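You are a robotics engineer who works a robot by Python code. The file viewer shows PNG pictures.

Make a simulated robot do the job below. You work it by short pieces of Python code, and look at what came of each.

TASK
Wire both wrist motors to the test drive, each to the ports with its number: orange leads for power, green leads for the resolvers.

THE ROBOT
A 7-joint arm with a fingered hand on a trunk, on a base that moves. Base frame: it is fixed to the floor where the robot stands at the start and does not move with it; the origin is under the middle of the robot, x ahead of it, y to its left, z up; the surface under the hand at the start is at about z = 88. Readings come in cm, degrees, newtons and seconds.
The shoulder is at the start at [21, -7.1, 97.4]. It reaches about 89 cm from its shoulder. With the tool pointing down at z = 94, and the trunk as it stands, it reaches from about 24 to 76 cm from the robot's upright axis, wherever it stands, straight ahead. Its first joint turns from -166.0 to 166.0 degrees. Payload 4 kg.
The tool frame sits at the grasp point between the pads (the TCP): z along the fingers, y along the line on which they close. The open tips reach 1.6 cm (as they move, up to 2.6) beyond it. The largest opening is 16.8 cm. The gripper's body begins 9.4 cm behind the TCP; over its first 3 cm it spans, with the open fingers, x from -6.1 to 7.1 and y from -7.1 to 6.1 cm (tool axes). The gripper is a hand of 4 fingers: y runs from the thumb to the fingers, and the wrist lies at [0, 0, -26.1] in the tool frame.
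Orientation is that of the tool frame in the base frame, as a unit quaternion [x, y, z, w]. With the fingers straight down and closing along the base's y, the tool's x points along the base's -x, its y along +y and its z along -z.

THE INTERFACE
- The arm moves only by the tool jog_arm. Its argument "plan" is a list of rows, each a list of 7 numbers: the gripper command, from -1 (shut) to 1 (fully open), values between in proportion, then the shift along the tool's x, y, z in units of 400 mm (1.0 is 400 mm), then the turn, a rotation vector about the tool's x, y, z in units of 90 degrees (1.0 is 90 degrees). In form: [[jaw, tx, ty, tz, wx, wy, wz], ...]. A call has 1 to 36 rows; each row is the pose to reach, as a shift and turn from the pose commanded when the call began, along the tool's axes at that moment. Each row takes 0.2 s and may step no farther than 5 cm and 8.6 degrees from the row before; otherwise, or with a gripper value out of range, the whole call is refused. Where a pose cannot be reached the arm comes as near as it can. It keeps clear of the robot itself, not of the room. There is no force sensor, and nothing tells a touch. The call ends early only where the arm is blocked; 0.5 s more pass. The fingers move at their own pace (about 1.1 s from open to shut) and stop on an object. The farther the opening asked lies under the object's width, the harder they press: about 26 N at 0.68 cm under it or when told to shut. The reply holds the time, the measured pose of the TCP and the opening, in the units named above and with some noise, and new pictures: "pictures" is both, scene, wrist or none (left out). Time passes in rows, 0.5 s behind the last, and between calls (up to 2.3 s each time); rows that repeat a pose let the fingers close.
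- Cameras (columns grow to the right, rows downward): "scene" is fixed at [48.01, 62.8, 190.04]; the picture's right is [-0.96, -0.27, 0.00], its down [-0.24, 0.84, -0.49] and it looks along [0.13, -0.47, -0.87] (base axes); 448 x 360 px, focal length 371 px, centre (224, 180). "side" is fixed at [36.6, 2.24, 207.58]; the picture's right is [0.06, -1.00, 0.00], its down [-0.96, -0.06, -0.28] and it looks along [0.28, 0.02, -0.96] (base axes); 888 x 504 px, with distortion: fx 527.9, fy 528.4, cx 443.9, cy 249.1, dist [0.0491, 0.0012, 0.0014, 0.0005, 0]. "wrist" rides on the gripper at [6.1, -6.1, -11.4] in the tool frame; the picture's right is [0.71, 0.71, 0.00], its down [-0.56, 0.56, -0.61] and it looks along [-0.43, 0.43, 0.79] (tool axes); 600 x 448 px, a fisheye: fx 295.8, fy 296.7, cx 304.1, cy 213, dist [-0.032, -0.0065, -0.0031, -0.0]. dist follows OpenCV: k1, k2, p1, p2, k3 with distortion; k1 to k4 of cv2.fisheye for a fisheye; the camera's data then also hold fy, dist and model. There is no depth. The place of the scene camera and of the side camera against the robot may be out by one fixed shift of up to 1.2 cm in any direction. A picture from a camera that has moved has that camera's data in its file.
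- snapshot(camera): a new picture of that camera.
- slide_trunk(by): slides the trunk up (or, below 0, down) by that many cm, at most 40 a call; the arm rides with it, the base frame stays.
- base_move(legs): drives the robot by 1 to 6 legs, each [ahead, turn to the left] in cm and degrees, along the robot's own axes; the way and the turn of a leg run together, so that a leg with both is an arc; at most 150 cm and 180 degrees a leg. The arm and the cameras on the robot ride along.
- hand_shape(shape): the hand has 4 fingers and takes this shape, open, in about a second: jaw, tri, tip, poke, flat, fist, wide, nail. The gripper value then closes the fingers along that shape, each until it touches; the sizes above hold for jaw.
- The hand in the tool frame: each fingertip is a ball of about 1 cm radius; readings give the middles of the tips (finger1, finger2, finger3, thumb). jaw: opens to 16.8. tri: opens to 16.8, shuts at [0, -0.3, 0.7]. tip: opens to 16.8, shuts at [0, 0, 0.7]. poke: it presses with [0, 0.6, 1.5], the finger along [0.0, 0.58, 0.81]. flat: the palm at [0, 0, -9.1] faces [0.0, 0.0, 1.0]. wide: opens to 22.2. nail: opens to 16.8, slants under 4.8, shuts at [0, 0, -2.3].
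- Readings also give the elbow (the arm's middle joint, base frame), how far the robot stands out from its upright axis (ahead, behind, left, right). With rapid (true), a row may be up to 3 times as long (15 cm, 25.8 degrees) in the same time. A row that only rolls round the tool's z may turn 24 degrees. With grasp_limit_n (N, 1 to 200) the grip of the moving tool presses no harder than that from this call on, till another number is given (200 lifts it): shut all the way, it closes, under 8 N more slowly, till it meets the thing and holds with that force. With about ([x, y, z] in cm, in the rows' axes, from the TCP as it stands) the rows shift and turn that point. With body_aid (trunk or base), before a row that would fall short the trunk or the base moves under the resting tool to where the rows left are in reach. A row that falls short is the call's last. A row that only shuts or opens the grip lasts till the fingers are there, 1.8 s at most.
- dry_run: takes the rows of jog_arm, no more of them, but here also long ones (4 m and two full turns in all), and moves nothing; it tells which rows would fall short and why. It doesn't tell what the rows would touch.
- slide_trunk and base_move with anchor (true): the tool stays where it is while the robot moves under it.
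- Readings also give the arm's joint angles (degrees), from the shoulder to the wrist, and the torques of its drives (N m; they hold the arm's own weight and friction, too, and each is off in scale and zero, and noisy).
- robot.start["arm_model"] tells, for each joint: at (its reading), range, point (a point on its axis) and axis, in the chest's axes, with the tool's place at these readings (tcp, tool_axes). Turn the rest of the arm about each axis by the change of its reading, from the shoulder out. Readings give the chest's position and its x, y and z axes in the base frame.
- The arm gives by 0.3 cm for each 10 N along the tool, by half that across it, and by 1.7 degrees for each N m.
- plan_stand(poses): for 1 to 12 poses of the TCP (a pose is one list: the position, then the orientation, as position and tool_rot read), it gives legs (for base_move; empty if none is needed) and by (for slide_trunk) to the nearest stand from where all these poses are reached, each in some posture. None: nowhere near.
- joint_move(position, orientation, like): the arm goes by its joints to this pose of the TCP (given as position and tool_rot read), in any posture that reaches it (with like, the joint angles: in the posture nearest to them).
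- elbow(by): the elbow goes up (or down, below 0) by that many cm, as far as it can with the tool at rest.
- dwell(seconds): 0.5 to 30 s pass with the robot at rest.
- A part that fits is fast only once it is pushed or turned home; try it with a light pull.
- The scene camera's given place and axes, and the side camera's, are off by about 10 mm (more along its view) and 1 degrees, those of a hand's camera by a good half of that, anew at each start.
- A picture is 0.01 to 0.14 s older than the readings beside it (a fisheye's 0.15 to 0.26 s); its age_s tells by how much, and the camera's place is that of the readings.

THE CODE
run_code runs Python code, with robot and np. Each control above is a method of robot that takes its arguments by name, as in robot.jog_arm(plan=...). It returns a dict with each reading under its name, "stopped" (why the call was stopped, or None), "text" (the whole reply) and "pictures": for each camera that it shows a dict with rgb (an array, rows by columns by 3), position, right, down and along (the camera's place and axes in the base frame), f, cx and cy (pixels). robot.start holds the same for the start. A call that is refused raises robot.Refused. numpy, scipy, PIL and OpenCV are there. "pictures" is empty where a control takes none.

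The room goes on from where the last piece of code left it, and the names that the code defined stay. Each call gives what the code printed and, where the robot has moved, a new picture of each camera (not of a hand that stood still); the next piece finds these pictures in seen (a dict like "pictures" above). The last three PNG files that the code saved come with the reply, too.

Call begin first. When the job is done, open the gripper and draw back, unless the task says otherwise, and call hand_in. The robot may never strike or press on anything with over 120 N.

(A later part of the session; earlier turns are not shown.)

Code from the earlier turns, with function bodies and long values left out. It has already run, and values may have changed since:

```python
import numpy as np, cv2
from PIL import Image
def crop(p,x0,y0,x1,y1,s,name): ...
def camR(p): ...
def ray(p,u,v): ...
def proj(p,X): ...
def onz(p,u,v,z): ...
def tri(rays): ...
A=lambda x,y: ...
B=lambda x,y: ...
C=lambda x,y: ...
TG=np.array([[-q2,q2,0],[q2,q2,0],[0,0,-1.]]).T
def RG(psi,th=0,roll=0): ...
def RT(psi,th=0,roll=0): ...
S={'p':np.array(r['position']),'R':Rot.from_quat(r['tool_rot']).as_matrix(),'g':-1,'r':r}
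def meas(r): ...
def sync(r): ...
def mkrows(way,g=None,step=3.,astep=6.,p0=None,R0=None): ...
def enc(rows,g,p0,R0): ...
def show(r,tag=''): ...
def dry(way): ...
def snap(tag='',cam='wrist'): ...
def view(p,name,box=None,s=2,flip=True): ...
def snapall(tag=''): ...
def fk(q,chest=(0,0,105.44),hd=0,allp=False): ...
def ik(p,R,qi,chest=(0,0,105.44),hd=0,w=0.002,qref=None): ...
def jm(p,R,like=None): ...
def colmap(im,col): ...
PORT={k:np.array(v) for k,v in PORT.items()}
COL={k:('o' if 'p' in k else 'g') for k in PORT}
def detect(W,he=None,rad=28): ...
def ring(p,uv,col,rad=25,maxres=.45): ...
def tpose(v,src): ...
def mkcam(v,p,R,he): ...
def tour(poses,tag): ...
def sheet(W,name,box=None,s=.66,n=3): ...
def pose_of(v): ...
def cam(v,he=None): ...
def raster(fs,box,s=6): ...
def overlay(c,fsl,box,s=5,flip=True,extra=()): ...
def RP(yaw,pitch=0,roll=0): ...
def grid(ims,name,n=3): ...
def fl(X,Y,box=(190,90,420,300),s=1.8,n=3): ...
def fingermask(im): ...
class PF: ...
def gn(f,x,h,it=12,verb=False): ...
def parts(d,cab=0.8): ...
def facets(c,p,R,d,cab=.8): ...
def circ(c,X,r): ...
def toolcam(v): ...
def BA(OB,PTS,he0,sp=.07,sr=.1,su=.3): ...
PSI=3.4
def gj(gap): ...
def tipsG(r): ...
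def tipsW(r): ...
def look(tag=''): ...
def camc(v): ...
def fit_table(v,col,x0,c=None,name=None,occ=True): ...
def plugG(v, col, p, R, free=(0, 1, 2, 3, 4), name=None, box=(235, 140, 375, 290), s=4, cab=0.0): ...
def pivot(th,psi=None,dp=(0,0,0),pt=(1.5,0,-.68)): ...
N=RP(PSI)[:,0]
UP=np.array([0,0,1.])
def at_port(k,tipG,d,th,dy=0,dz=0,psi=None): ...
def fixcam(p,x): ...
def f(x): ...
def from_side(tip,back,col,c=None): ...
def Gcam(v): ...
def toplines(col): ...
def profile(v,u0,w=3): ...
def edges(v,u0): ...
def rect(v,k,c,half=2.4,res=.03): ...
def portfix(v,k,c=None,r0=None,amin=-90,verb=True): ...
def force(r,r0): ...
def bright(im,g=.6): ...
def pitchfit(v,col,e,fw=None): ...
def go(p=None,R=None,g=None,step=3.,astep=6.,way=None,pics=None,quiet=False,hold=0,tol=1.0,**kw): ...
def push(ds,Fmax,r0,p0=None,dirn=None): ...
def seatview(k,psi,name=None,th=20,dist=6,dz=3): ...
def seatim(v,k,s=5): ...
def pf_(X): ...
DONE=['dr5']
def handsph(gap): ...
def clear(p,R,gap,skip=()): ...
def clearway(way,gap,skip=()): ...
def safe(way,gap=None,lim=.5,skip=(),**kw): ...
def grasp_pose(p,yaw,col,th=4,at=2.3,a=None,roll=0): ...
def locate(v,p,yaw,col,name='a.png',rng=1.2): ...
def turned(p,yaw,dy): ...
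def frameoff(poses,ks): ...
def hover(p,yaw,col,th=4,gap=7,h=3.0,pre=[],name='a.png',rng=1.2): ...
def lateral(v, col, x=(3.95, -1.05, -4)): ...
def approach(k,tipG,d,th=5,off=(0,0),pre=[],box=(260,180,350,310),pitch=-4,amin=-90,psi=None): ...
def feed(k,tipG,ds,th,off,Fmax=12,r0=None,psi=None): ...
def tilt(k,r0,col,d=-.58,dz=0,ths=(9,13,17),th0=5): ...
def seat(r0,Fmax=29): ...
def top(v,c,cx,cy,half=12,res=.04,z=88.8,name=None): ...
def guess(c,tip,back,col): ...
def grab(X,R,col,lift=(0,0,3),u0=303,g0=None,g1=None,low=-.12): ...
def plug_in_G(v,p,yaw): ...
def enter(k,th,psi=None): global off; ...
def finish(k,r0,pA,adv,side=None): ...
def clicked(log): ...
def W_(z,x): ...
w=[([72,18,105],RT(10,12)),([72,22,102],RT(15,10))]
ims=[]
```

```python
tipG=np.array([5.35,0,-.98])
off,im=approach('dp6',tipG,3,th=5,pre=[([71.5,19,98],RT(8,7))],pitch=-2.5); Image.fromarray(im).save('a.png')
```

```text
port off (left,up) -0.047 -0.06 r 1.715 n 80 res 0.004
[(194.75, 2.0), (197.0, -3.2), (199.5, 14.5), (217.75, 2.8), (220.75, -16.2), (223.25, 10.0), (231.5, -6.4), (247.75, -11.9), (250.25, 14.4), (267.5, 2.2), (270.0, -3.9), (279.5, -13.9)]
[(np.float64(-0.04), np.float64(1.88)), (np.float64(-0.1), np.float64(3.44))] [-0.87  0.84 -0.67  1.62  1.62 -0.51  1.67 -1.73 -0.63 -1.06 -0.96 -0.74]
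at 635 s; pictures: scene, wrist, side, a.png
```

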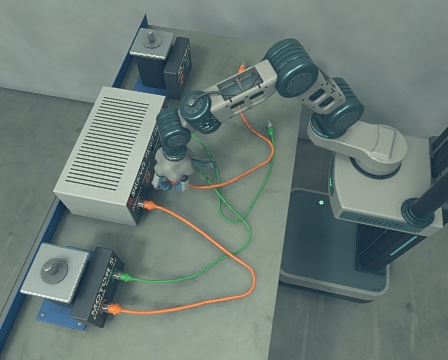

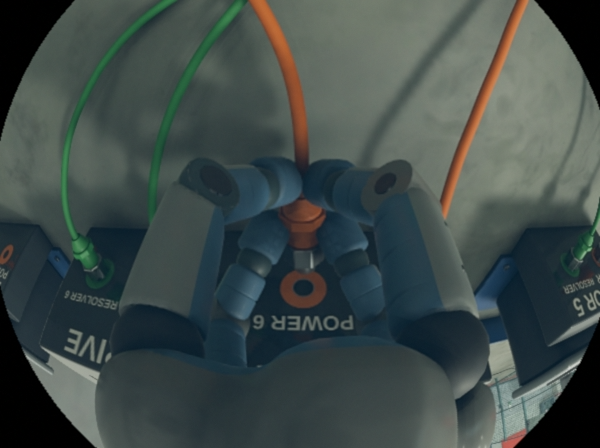

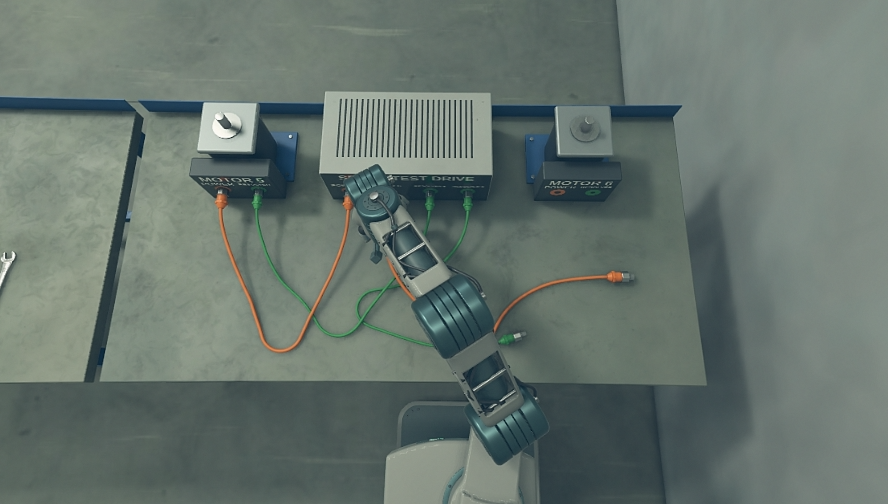

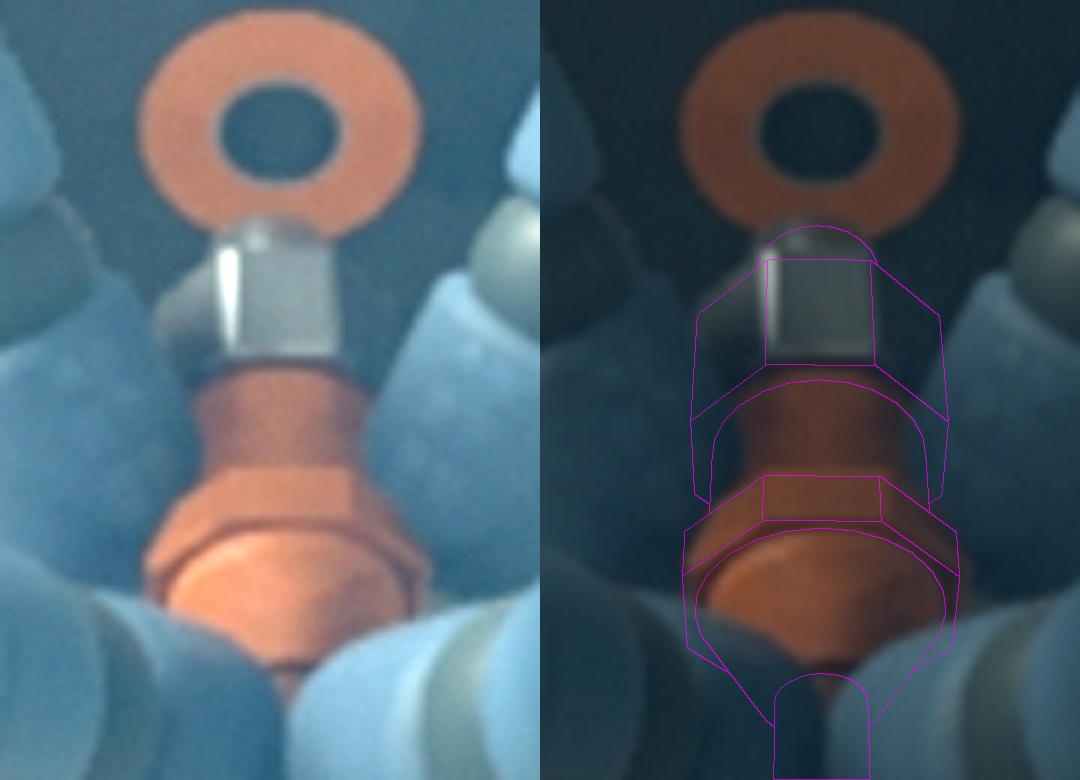

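```python
tipG=np.array([5.36,.04,-.87])
r0=enter('dp6',4.5)
```

```text
port off (left,up) -0.032 -0.043 r 1.705 n 60 res 0.005
d 0.15 F [0.1 0.6 0.1] err [-0.01  0.13  0.01] depth~-0.15
d 0.00 F [-0.1  0.5  1.1] err [-0.11  0.13 -0.02] depth~0.00
d -0.15 F [2.3 1.  1.2] err [-0.07  0.07  0.04] depth~0.03
d -0.30 F [3.7 1.6 1.6] err [-0.14 -0.    0.  ] depth~0.11
d -0.45 F [4.6 0.8 1.6] err [-0.25 -0.02  0.01] depth~0.21
d -0.60 F [4.1 0.8 1. ] err [-0.16 -0.06  0.01] depth~0.38
d -0.75 F [6.5 1.6 0.7] err [-0.27 -0.03 -0.02] depth~0.41
d -0.90 F [10.1  1.7  1.3] err [-0.41 -0.03 -0.02] depth~0.37
[(171.5, -2.1), (179.0, 1.9), (196.75, -5.7), (199.0, 16.5), (220.5, -17.0), (223.0, 10.4), (225.0, -4.0), (231.5, -5.9), (247.25, -7.9), (249.5, 8.3), (251.75, -3.5), (268.0, -6.9), (282.5, -3.9)]
at 644 s; pictures: scene, wrist, side, a.png
```

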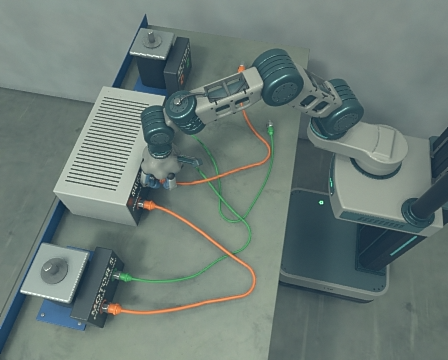

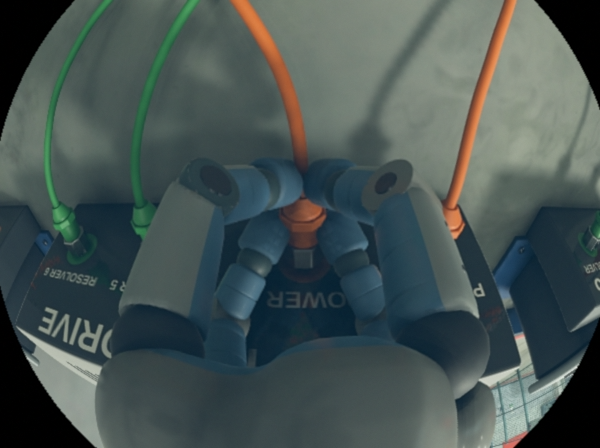

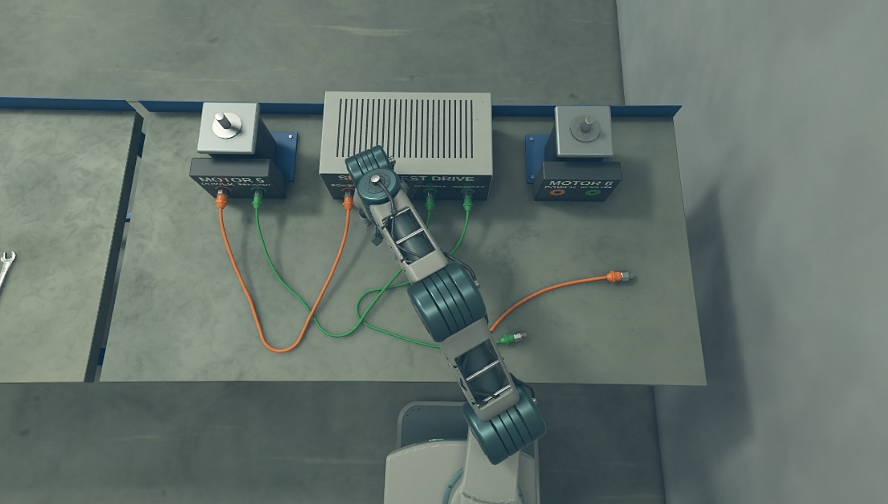

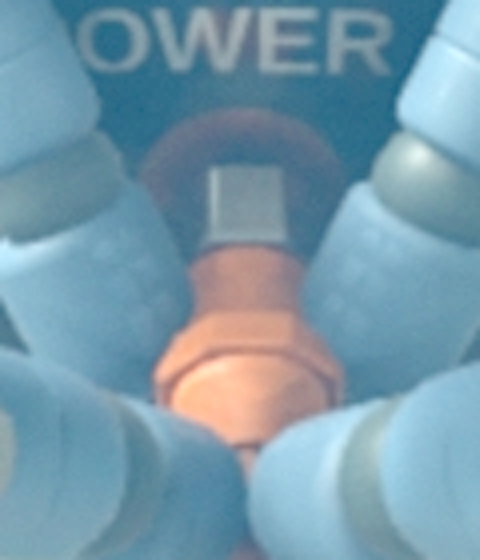

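```python
def level(r0,want=.8):
    for i in range(5):
        r=go(S['p']+UP*.1,quiet=True); F=force(r,r0); print('level',i,F)
        if F[2]>want: break
def finish(k,r0,pA,adv,side=None):
    col=COL[k]; log=push(adv+np.array([.6,.1,-.2]),35,r0,pA); d=adv-.2
    while log[-1][1][0]>-5 and d>adv-.75:
        d-=.15; log=push([d],35,r0,pA)
    push(adv+np.array([.1,.5,.75,.3,0]),35,r0,pA)
    go(g=gj(4.2 if col=='g' else 4.8),hold=4,quiet=True)
    go(S['p']-N*1+UP*3.2,quiet=True,step=1); go(S['p']-N*3+UP*2,quiet=True); DONE.append(k)
    a=PSI+(side or -35); G=RG(a,15); X=PORT[k]-N*2-RP(a)[:,0]*9+UP*5
    safe([(X,G@TG.T)],9,lim=.3,quiet=True); v=look('seat'); Image.fromarray(seatim(v,k)).save('a.png'); return v
v1=tilt('dp6',r0,'o',d=-.52,th0=4.5,ths=(9,13,16))
level(r0)
pA,log=seat(r0,31)
if clicked(log): v=finish('dp6',r0,pA,np.median([l[2] for l in log[-3:]]),side=35)
```

```text
loose [-1.65  1.63 -0.6   1.61  1.67 -0.67  1.77 -1.75 -0.63 -1.62 -1.63 -0.73] [ 0.18  0.6  -0.12]
9 [ 1.42  0.95 -0.91]
13 [ 0.64  0.47 -1.39]
16 [ 0.91  0.9  -1.51]
[(188.75, -2.1), (191.75, -4.0), (196.75, -13.8), (199.75, 12.7), (220.25, -12.0), (222.75, 16.2), (225.0, -10.7), (243.25, -13.1), (245.75, 7.8), (253.25, -1.8), (255.75, -2.1), (260.75, -5.3), (275.75, -6.9), (284.0, 1.9)]
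tight [-0.88  0.95 -0.18  1.62  1.65 -0.63  1.61 -1.64 -0.6  -1.09 -1.15 -0.26] [ 1.58  0.64 -3.66]
level 0 [ 2.06  1.07 -3.62]
level 1 [ 3.03  1.16 -0.27]
level 2 [3.2  1.22 0.97]
d 0.30 F [7.3 1.3 0.5] adv 0.11 tips [ 1.56  1.58 -0.61  1.61 -1.64 -0.6 ]
d 0.60 F [11.6  2.3  0.2] adv 0.09 tips [ 1.56  1.58 -0.61  1.61 -1.64 -0.6 ]
d 0.80 F [14.   2.9  0.4] adv 0.39 tips [ 1.56  1.58 -0.61  1.61 -1.64 -0.6 ]
d 0.95 F [16.7  2.5  0.3] adv 0.31 tips [ 1.56  1.58 -0.61  1.61 -1.64 -0.6 ]
d 1.10 F [14.2  1.8  0.8] adv 0.76 tips [ 1.56  1.58 -0.61  1.61 -1.64 -0.6 ]
d 1.25 F [14.   2.2  0.9] adv 0.71 tips [ 1.56  1.58 -0.61  1.61 -1.64 -0.6 ]
d 1.40 F [17.5  1.9  0.4] adv 0.72 tips [ 1.56  1.58 -0.61  1.61 -1.64 -0.6 ]
d 1.55 F [19.6  3.1  0.3] adv 0.73 tips [ 1.56  1.58 -0.61  1.61 -1.64 -0.6 ]
d 1.70 F [21.7  2.9  0.2] adv 0.74 tips [ 1.56  1.58 -0.61  1.61 -1.64 -0.6 ]
d 1.85 F [23.7  3.3  0.2] adv 0.75 tips [ 1.56  1.58 -0.61  1.61 -1.64 -0.6 ]
d 2.00 F [28.6  3.8  0.2] adv 0.75 tips [ 1.56  1.58 -0.61  1.61 -1.64 -0.6 ]
d 2.15 F [31.4  4.6  0.9] adv 0.76 tips [ 1.56  1.58 -0.61  1.61 -1.64 -0.6 ]
d 1.35 F [16.1  1.   1.7] adv 0.72 tips [ 1.56  1.58 -0.61  1.61 -1.64 -0.6 ]
d 0.85 F [5.9 0.  1.6] adv 0.70 tips [ 1.56  1.58 -0.61  1.61 -1.64 -0.6 ]
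d 0.55 F [-1.1 -0.3  3. ] adv 0.82 tips [ 1.56  1.58 -0.61  1.61 -1.64 -0.6 ]
d 0.40 F [-3.9 -0.7  2.1] adv 0.81 tips [ 1.56  1.58 -0.61  1.66 -1.62 -0.66]
d 0.25 F [-7.9 -0.6  2. ] adv 0.79 tips [ 1.56  1.58 -0.61  1.66 -1.62 -0.66]
d 0.85 F [4.  0.7 0.5] adv 0.82 tips [ 1.56  1.58 -0.61  1.66 -1.62 -0.66]
d 1.25 F [12.8  1.5  0.8] adv 0.84 tips [ 1.56  1.58 -0.61  1.66 -1.62 -0.66]
d 1.50 F [18.2  1.9 -0.1] adv 0.85 tips [ 1.56  1.58 -0.61  1.63 -1.67 -0.68]
d 1.05 F [ 8.9 -0.2  0.8] adv 0.84 tips [ 1.56  1.58 -0.61  1.59 -1.63 -0.74]
d 0.75 F [ 3.7 -0.9  1.5] adv 0.82 tips [ 1.56  1.58 -0.61  1.59 -1.63 -0.74]
at 670 s; pictures: scene, wrist, side, a.png
```

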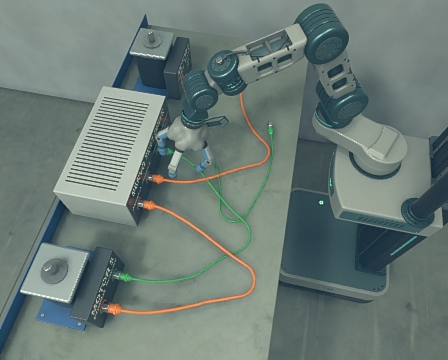

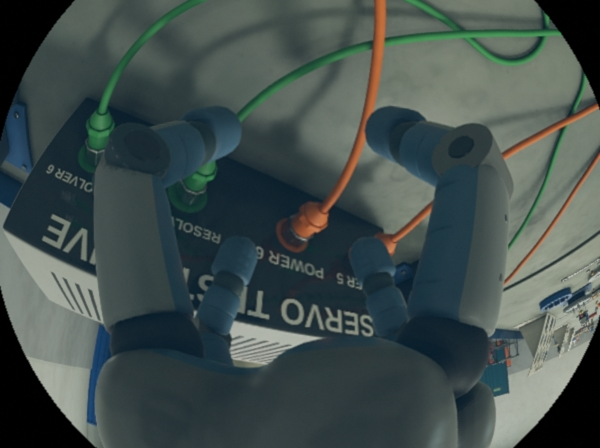

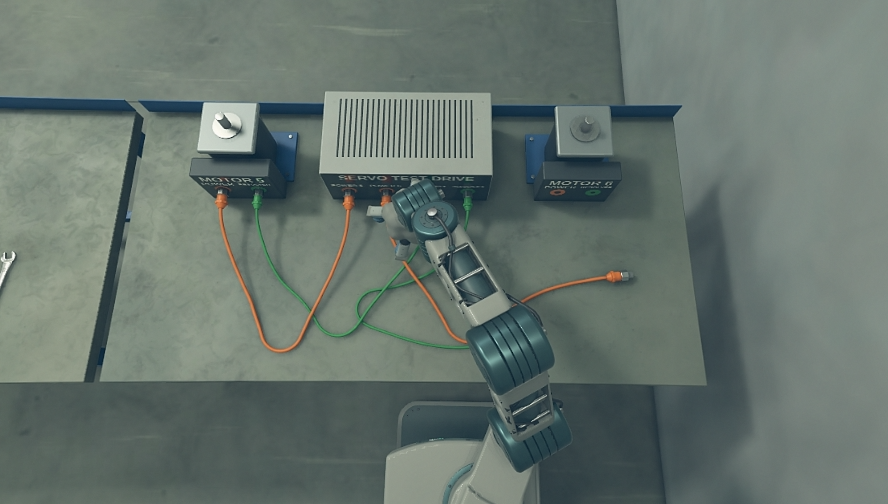

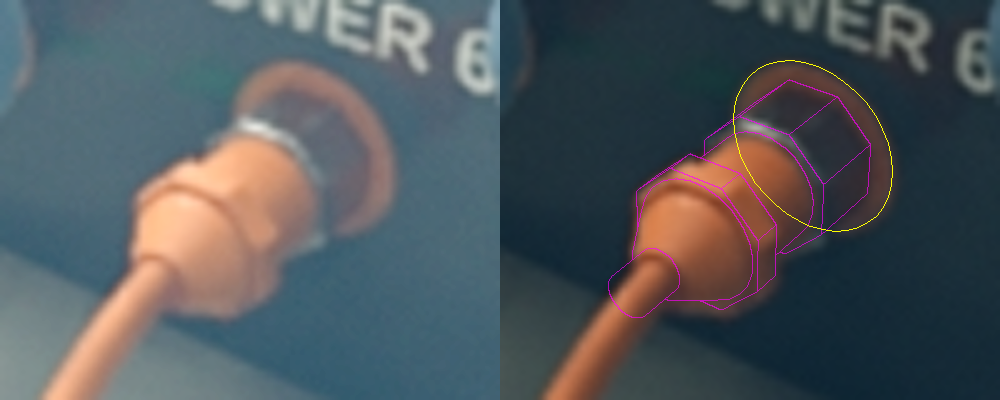

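```python
p2,y2=from_side((634.5,277),(606,277),'o'); print(p2,y2)
p2,y2=hover(p2,y2,'o',th=6,pre=[([68,5,103],RT(10,10)),([66,-18,102],RT(-45,8))]); show(S['r'])
X,R=grasp_pose(p2,y2,'o',6)
vs3=grab(X,R,'o',low=-.12)
pG,RGp=plug_in_G(vs3[0],p2,y2); print(pG,proj(Gcam(vs3[0]),toplines('o')@RGp.T+pG)[::-1,1])
```

```text
[ 66.19 -38.21  89.39] -85.95044829389415
plug [ 66.67 -37.73  89.39] yaw,pitch,roll [-80.09   0.    -0.28] rms 0.407
 t 676.2 p [ 65.83 -34.1   93.11] psi,roll,th [-86.03  -0.03   6.13] err [-0.07  0.04  0.13] gap 7.08 q [48.7, -29.4, 21.7, 104.3, 9.2, 51.5, 17.1] chest 109.93 
dz -0.11 [ 0.32 -0.69 -3.03] [-0.01 -0.03  0.21]
[-2.09  2.02 -0.72  2.13  2.07 -0.7   1.94 -2.06 -0.73 -1.96 -2.07 -0.58] [(190.5, -1.9), (194.75, -3.2), (198.25, 11.4), (210.5, -2.0), (212.0, -1.9), (216.5, -6.8), (219.25, -8.7), (221.5, 4.9), (224.25, -2.3), (244.5, -12.0), (246.75, 23.7), (265.75, 3.1), (268.75, -13.1)]
[-0.9   0.95 -0.71  1.68  1.58 -0.45  1.68 -1.68 -0.53 -0.99 -1.02 -0.71] [ 0.21 -0.09 -0.3 ]
[-0.9   0.95 -0.71  1.68  1.58 -0.45  1.68 -1.68 -0.53 -0.99 -1.02 -0.71] [(176.0, -1.9), (178.25, -2.0), (183.0, -2.8), (198.5, -3.8), (201.5, 10.2), (221.75, -5.3), (224.75, 4.7), (232.5, -3.5), (246.5, -10.8), (249.0, 30.7), (251.25, -7.6), (267.0, 2.7), (270.0, -6.6)]
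[ 3.99  0.   -1.05] [200.21 223.88 230.92 248.1  264.39 268.85]
at 689 s; pictures: scene, wrist, side, a.png, b.png
```

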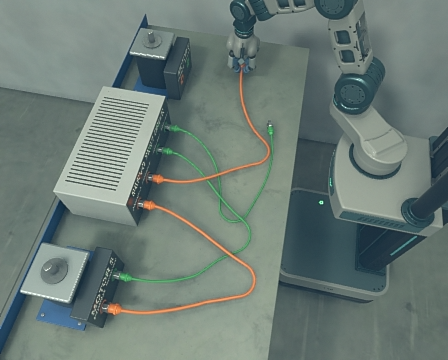

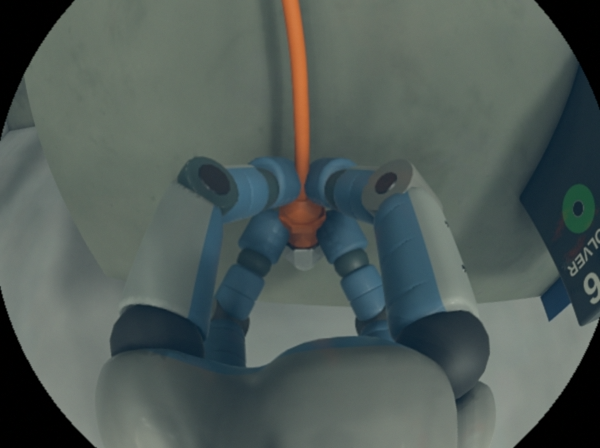

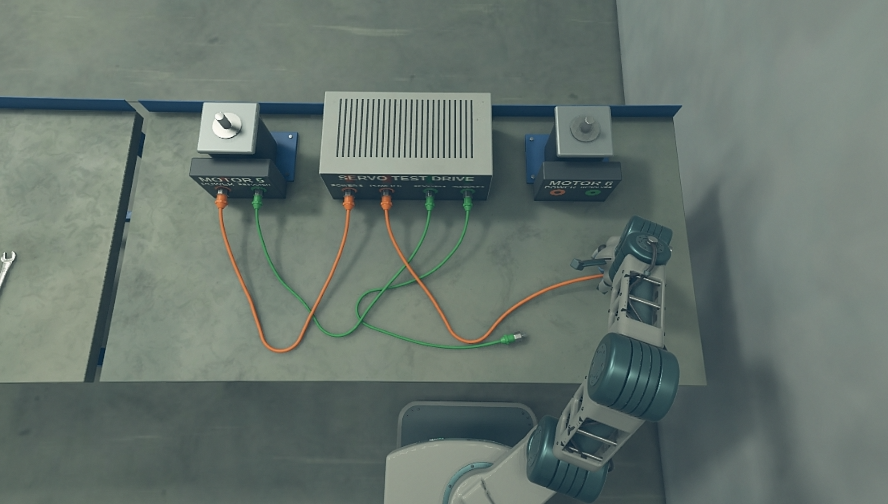

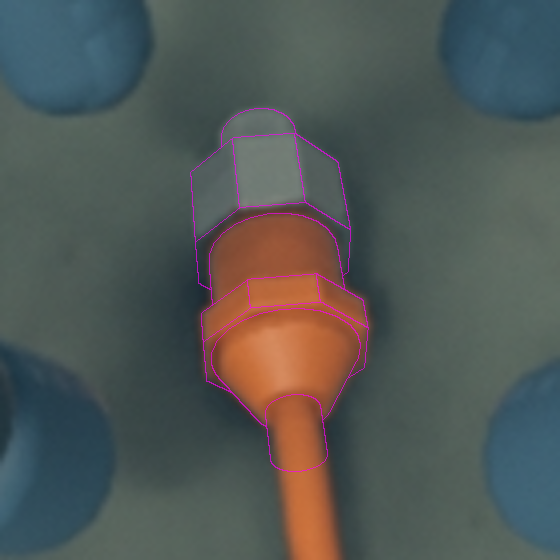

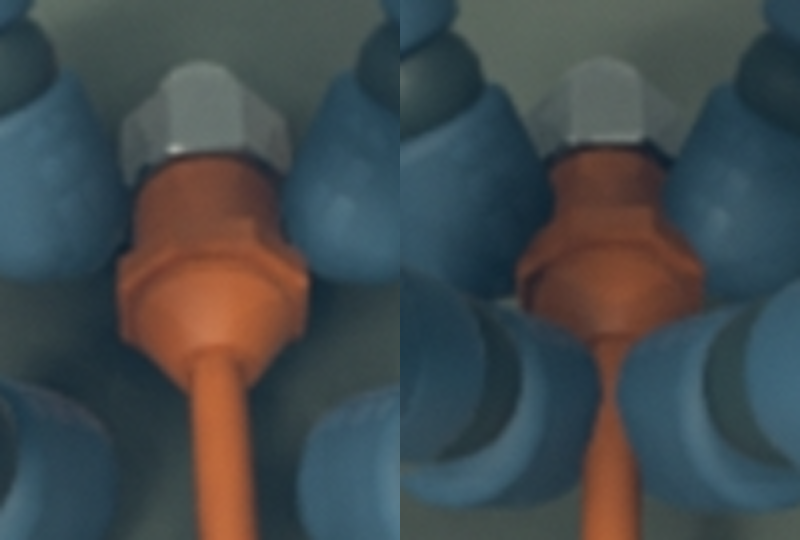

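```python
tipG=np.array([5.33,0,-1.2])
pre=[([69,-32.5,96],RT(-65,6)),([73,-28,96.5],RT(-35,6)),([74.5,-23,95.8],RT(-8,6))]
off,im=approach('m6p',tipG,3,th=7,pre=pre,pitch=-6); Image.fromarray(im).save('a.png')
```

```text
port off (left,up) -0.047 -0.152 r 1.71 n 79 res 0.004
[(187.5, 3.8), (193.0, 2.9), (195.5, 3.9), (198.5, -12.7), (201.25, 18.8), (206.5, 2.0), (219.5, 2.2), (222.5, -16.2), (225.25, 9.5), (232.75, -7.1), (246.75, -10.8), (249.25, 17.4), (251.5, -3.1), (266.75, -2.1), (270.0, -2.7), (274.5, -14.8)]
[(np.float64(-0.03), np.float64(1.86)), (np.float64(-0.11), np.float64(3.54))] [-0.9   0.95 -0.71  1.6   1.54 -0.48  1.68 -1.68 -0.53 -0.99 -1.02 -0.71]
at 694 s; pictures: scene, wrist, side, a.png
```

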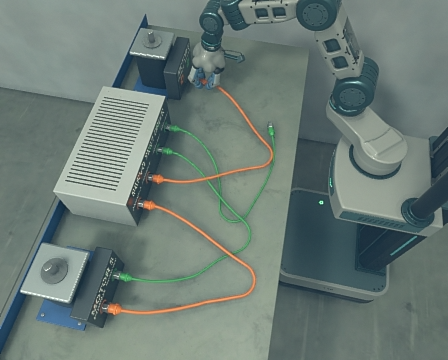

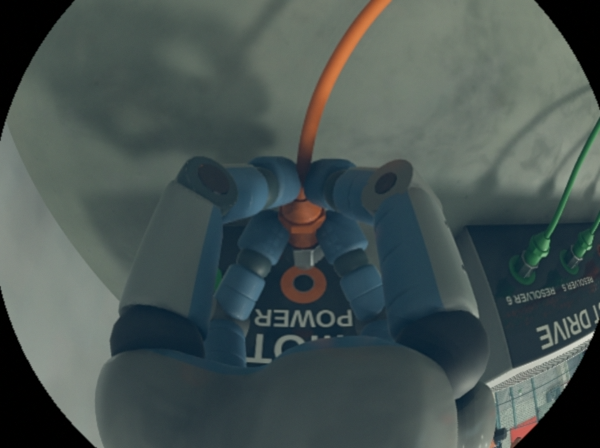

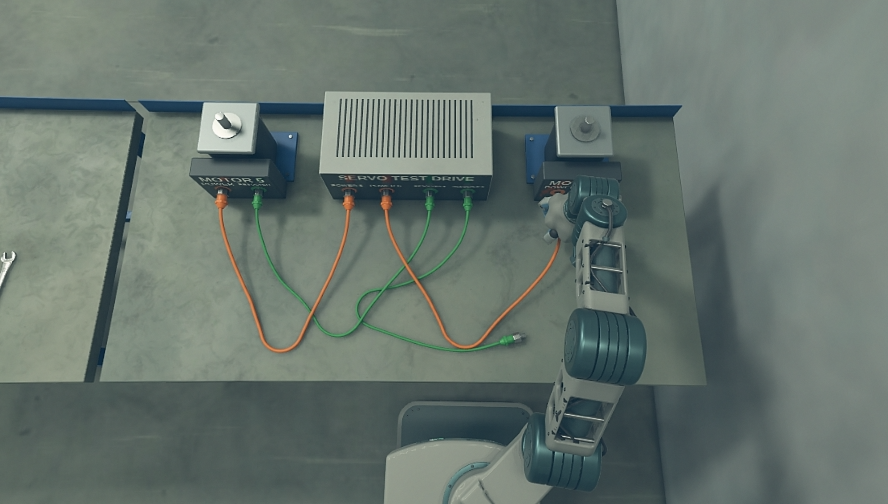

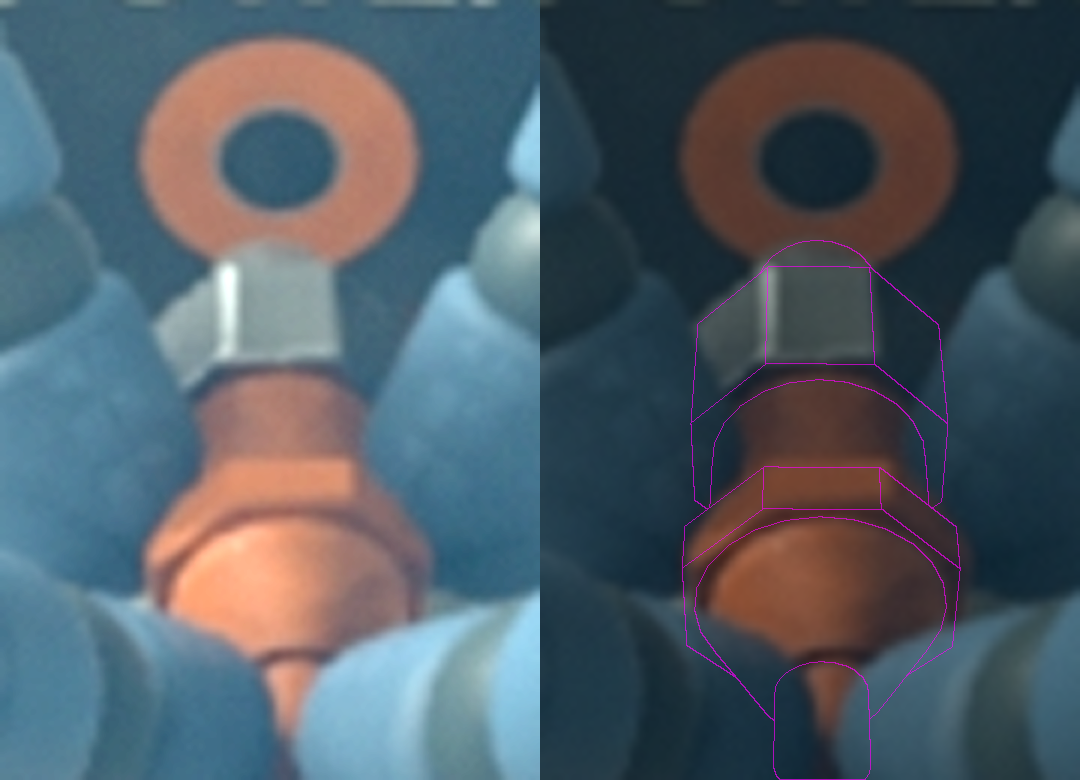

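```python
tipG=np.array([5.33,.05,-1.19])
r0=enter('m6p',7)
```

```text
port off (left,up) -0.002 -0.177 r 1.705 n 60 res 0.006
d 0.15 F [ 0.4  0.  -0.4] err [-0.15  0.01  0.05] depth~-0.17
d 0.00 F [ 0.3  0.3 -0.3] err [-0.04 -0.04  0.12] depth~-0.02
d -0.15 F [0.3 0.7 0.2] err [-0.1  -0.02  0.1 ] depth~0.13
d -0.30 F [1.5 0.6 0.2] err [-0.18 -0.02  0.02] depth~0.22
d -0.45 F [ 4.   0.7 -0.4] err [-0.12  0.12  0.15] depth~0.24
d -0.60 F [ 5.6 -0.3 -0.2] err [-0.23 -0.12  0.21] depth~0.31
d -0.75 F [ 3.9  0.5 -0.2] err [-0.3   0.06  0.06] depth~0.54
d -0.90 F [ 5.8 -0.3  0.3] err [-0.28 -0.16  0.16] depth~0.59
d -1.05 F [ 8.8 -0.7 -0.4] err [-0.32 -0.03  0.15] depth~0.59
[(189.5, 4.4), (195.0, 4.3), (198.25, -10.7), (201.0, 16.4), (219.25, 2.3), (222.0, -19.7), (224.75, 9.3), (232.75, -4.7), (246.75, -8.1), (249.0, 11.8), (251.0, -6.3), (259.25, -1.8), (265.75, -5.8), (278.25, -1.9)]
at 702 s; pictures: scene, wrist, side, a.png
```

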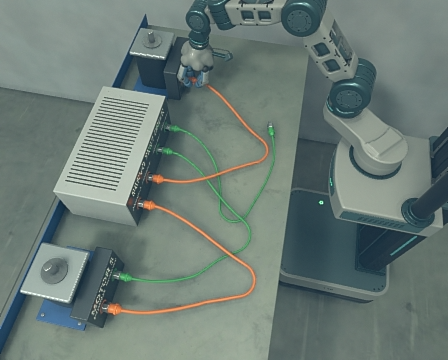

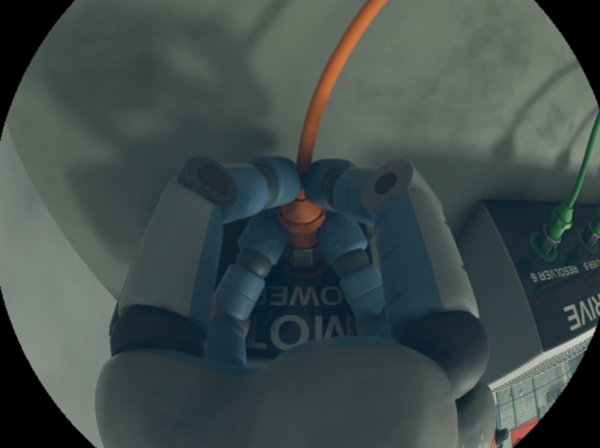

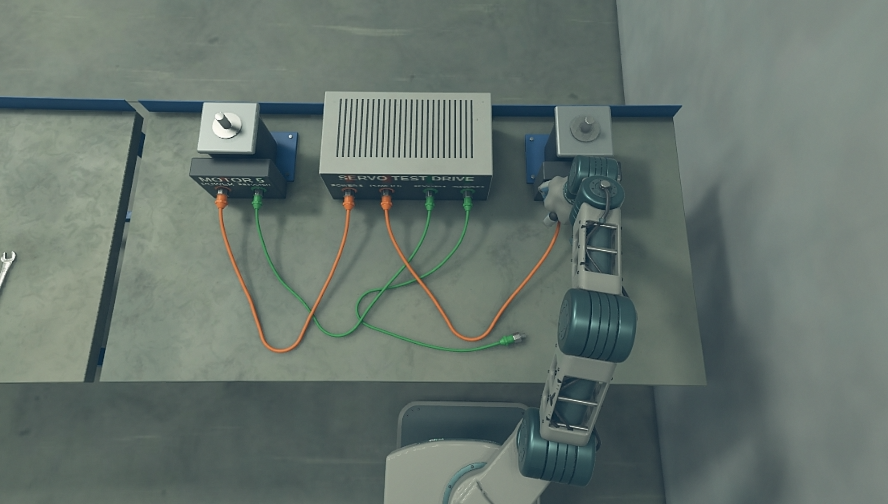

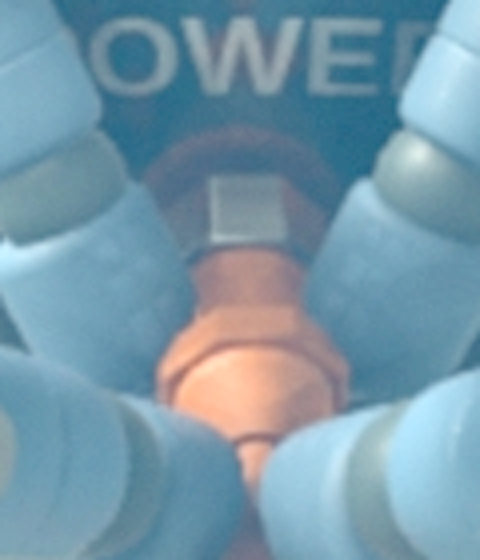

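```python
v1=tilt('m6p',r0,'o',d=-.68,th0=7,ths=(11,14,16))
level(r0,0)
pA,log=seat(r0,28)
if clicked(log): v=finish('m6p',r0,pA,np.median([l[2] for l in log[-3:]]),side=-35)
```

```text
loose [-1.73  1.75 -0.56  1.66  1.68 -0.66  1.68 -1.7  -0.76 -1.67 -1.73 -0.79] [ 1.98 -0.22 -0.92]
11 [ 1.4  -0.33 -0.77]
14 [-0.02 -0.48 -1.95]
16 [-0.12 -0.81 -2.43]
[(173.0, 2.0), (181.25, 2.1), (186.25, 2.1), (188.75, 1.8), (198.5, -22.1), (201.25, 17.9), (221.5, -9.9), (224.0, 10.5), (231.5, -2.6), (243.0, -11.9), (245.5, 15.6), (248.25, -5.3), (254.25, -3.6), (260.0, -6.6), (266.5, 2.0), (269.0, 2.1), (272.75, -4.5), (281.25, 3.7)]
tight [-1.01  1.03 -0.32  1.63  1.61 -0.69  1.64 -1.63 -0.64 -1.05 -1.05 -0.3 ] [ 0.6  -0.75 -3.7 ]
level 0 [ 1.65 -0.57 -2.54]
level 1 [ 2.13 -0.54 -1.5 ]
level 2 [ 2.46 -0.37 -0.06]
level 3 [ 3.12 -0.61  0.47]
d 0.30 F [ 9.5 -1.5  0.1] adv 0.03 tips [ 1.63  1.61 -0.69  1.68 -1.6  -0.68]
d 0.60 F [13.  -1.2 -0.8] adv 0.14 tips [ 1.63  1.61 -0.69  1.68 -1.6  -0.68]
d 0.80 F [15.2 -1.8 -0.4] adv 0.21 tips [ 1.63  1.61 -0.69  1.68 -1.6  -0.68]
d 0.95 F [14.4 -1.5 -0.7] adv 0.34 tips [ 1.63  1.61 -0.69  1.68 -1.6  -0.68]
d 1.10 F [14.1 -0.8 -0.2] adv 0.53 tips [ 1.63  1.61 -0.69  1.68 -1.6  -0.68]
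d 1.25 F [16.6 -1.7 -0.1] adv 0.55 tips [ 1.63  1.61 -0.69  1.68 -1.6  -0.68]
d 1.40 F [18.4 -1.9  0.5] adv 0.57 tips [ 1.63  1.61 -0.69  1.68 -1.6  -0.68]
d 1.55 F [21.5 -2.  -0.2] adv 0.76 tips [ 1.63  1.61 -0.69  1.68 -1.6  -0.68]
d 1.70 F [23.2 -2.   0. ] adv 0.77 tips [ 1.63  1.61 -0.69  1.68 -1.6  -0.68]
d 1.85 F [28.8 -3.2  0.4] adv 0.79 tips [ 1.63  1.61 -0.69  1.56 -1.61 -0.64]
at 717 s; pictures: scene, wrist, side
```

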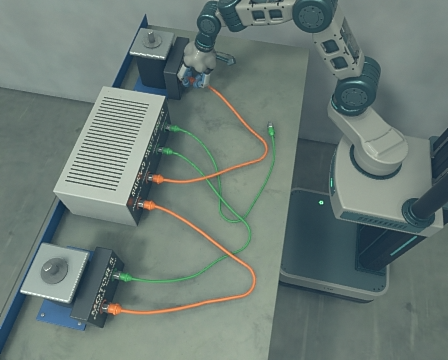

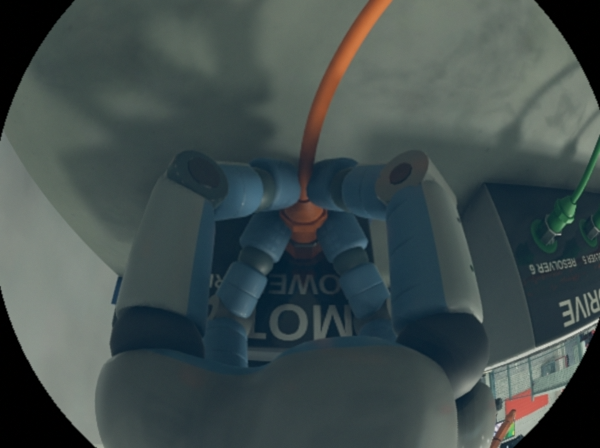

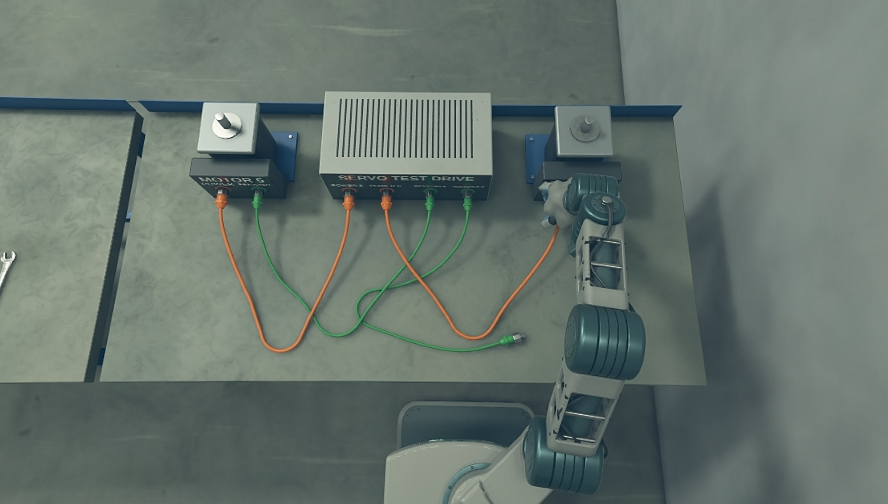

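```python
v=finish('m6p',r0,pA,.68,side=-35)
s_=snap('s','side'); crop(s_,300,180,580,380,4,'b.png')
```

```text
d 1.28 F [16.2 -1.7  2.7] adv 0.76 tips [ 1.63  1.61 -0.69  1.66 -1.58 -0.7 ]
d 0.78 F [ 5.5 -1.   3.1] adv 0.73 tips [ 1.63  1.61 -0.69  1.66 -1.58 -0.7 ]
d 0.48 F [ 0.4 -0.5  3.1] adv 0.71 tips [ 1.63  1.61 -0.69  1.66 -1.58 -0.7 ]
d 0.33 F [-2.9 -0.7  3.3] adv 0.65 tips [ 1.63  1.61 -0.69  1.66 -1.58 -0.7 ]
d 0.18 F [-7.5 -0.1  2.4] adv 0.63 tips [ 1.63  1.61 -0.69  1.66 -1.58 -0.7 ]
d 0.78 F [ 5.3 -1.7  1. ] adv 0.66 tips [ 1.63  1.61 -0.69  1.66 -1.58 -0.7 ]
d 1.18 F [14.3 -2.5  0.4] adv 0.69 tips [ 1.63  1.61 -0.69  1.66 -1.58 -0.7 ]
d 1.43 F [18.6 -2.7 -0.1] adv 0.59 tips [ 1.63  1.61 -0.69  1.66 -1.58 -0.7 ]
d 0.98 F [ 9.4 -1.4  1.5] adv 0.57 tips [ 1.63  1.61 -0.69  1.66 -1.58 -0.7 ]
d 0.68 F [ 5.2 -1.5  1.5] adv 0.55 tips [ 1.63  1.61 -0.69  1.66 -1.58 -0.7 ]
at 729 s; pictures: scene, wrist, side, a.png, b.png
```

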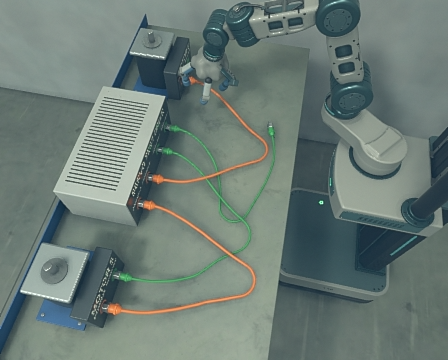

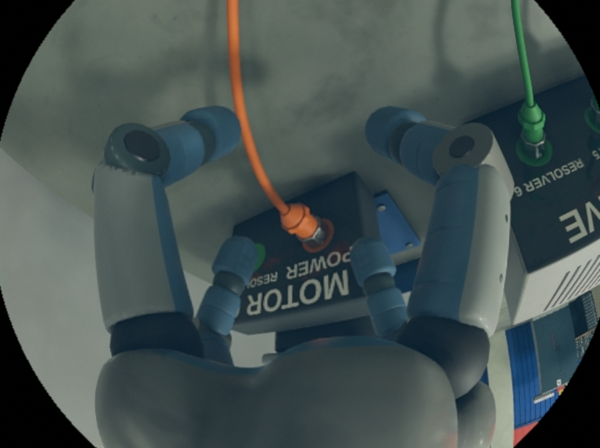

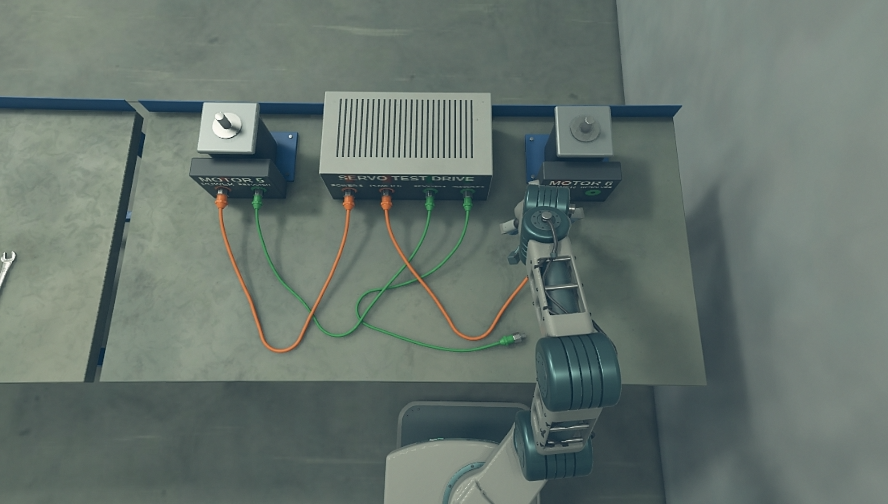

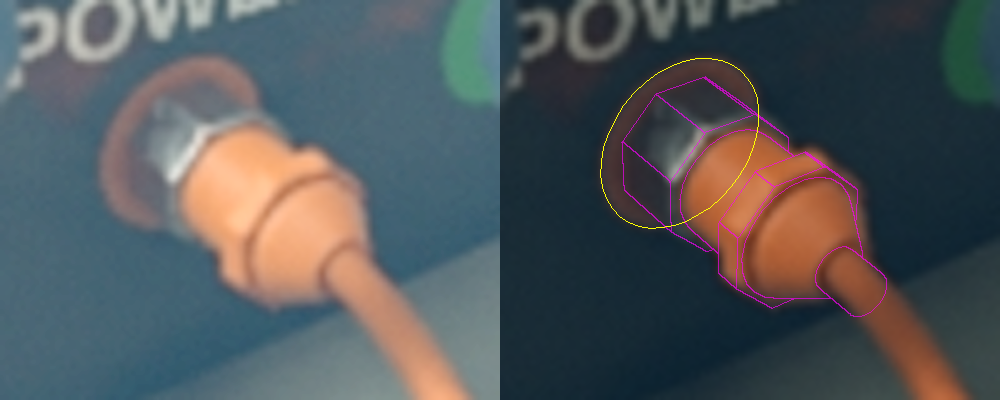

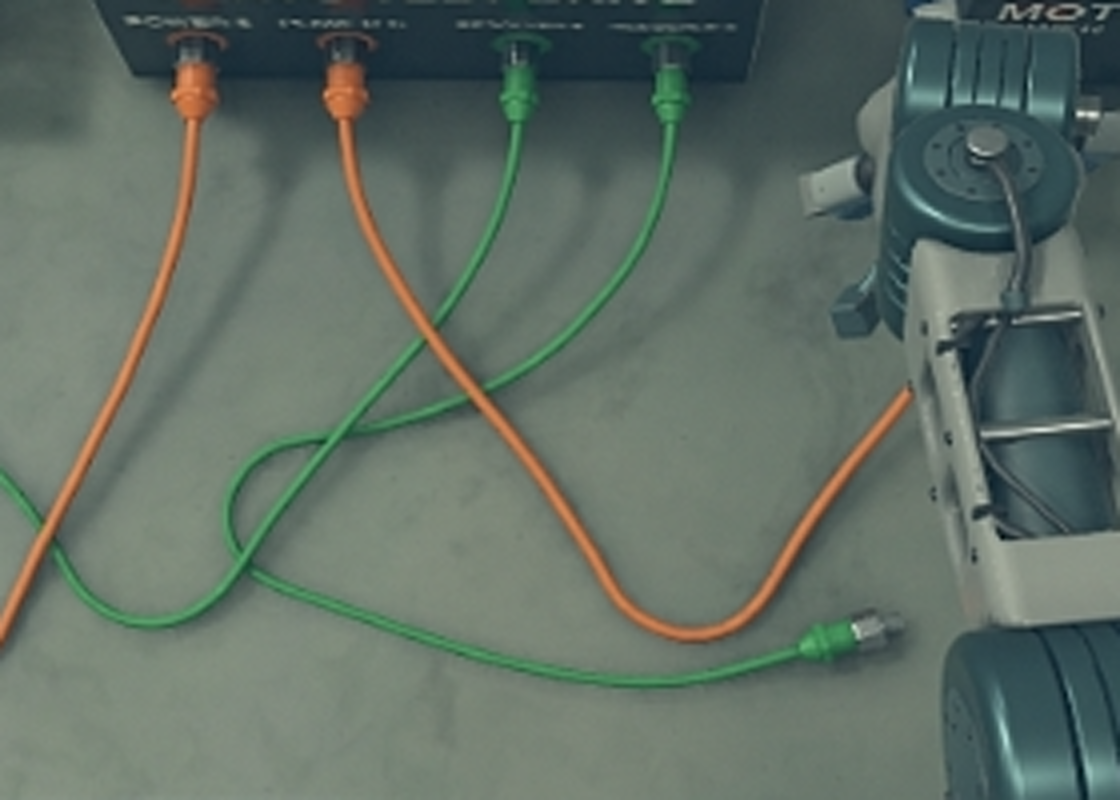

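```python
pg,yg=from_side((526,336.5),(500,342),'g'); print(pg,yg)
pg,yg=hover(pg,yg,'g',th=4,pre=[([64,-14,102],RT(-45,10))]); show(S['r'])
X,R=grasp_pose(pg,yg,'g',4)
vs3=grab(X,R,'g',low=-.22,g0=4.2)
pG,RGp=plug_in_G(vs3[0],pg,yg); print(pG,proj(Gcam(vs3[0]),toplines('g')@RGp.T+pG)[::-1,1])
```

```text
[ 50.86 -14.41  89.17] -74.29294069995592
plug [ 51.16 -14.07  89.17] yaw,pitch,roll [-69.55   0.    -1.94] rms 0.289
 t 732.3 p [ 49.83 -10.76  93.07] psi,roll,th [-74.02   0.03   3.78] err [ 0.02 -0.1   0.16] gap 6.94 q [49.9, -76.4, -8.3, 142.4, 5.4, 46.7, 54.4] chest 109.88 
dz 0.04 [ 0.52 -0.1  -1.68] [ 0.09 -0.11  0.  ]
[-1.94  1.94 -0.67  1.97  2.   -0.66  1.9  -1.85 -0.7  -1.92 -1.94 -0.74] [(192.75, 4.8), (209.5, -2.5), (212.0, -2.4), (214.5, 6.8), (223.25, 3.0), (238.25, -11.5), (240.75, 58.3), (243.25, -31.6), (258.5, -3.0), (264.0, -13.2)]
[-1.02  1.02 -0.68  1.46  1.65 -0.61  1.35 -1.44 -0.61 -0.88 -0.84 -0.59] [-0.02 -0.57  0.66]
[-0.93  1.07 -0.74  1.46  1.65 -0.61  1.35 -1.44 -0.61 -0.88 -0.84 -0.59] [(192.5, -1.8), (210.5, 2.7), (218.0, 6.2), (225.75, 3.0), (242.75, -9.4), (245.25, 47.3), (247.75, -24.7), (264.75, -3.3), (267.0, 2.1), (275.75, -2.0)]
[ 3.83  0.   -1.11] [194.09 214.93 222.93 241.29 258.48 264.32]
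at 743 s; pictures: scene, wrist, side, a.png, b.png
```

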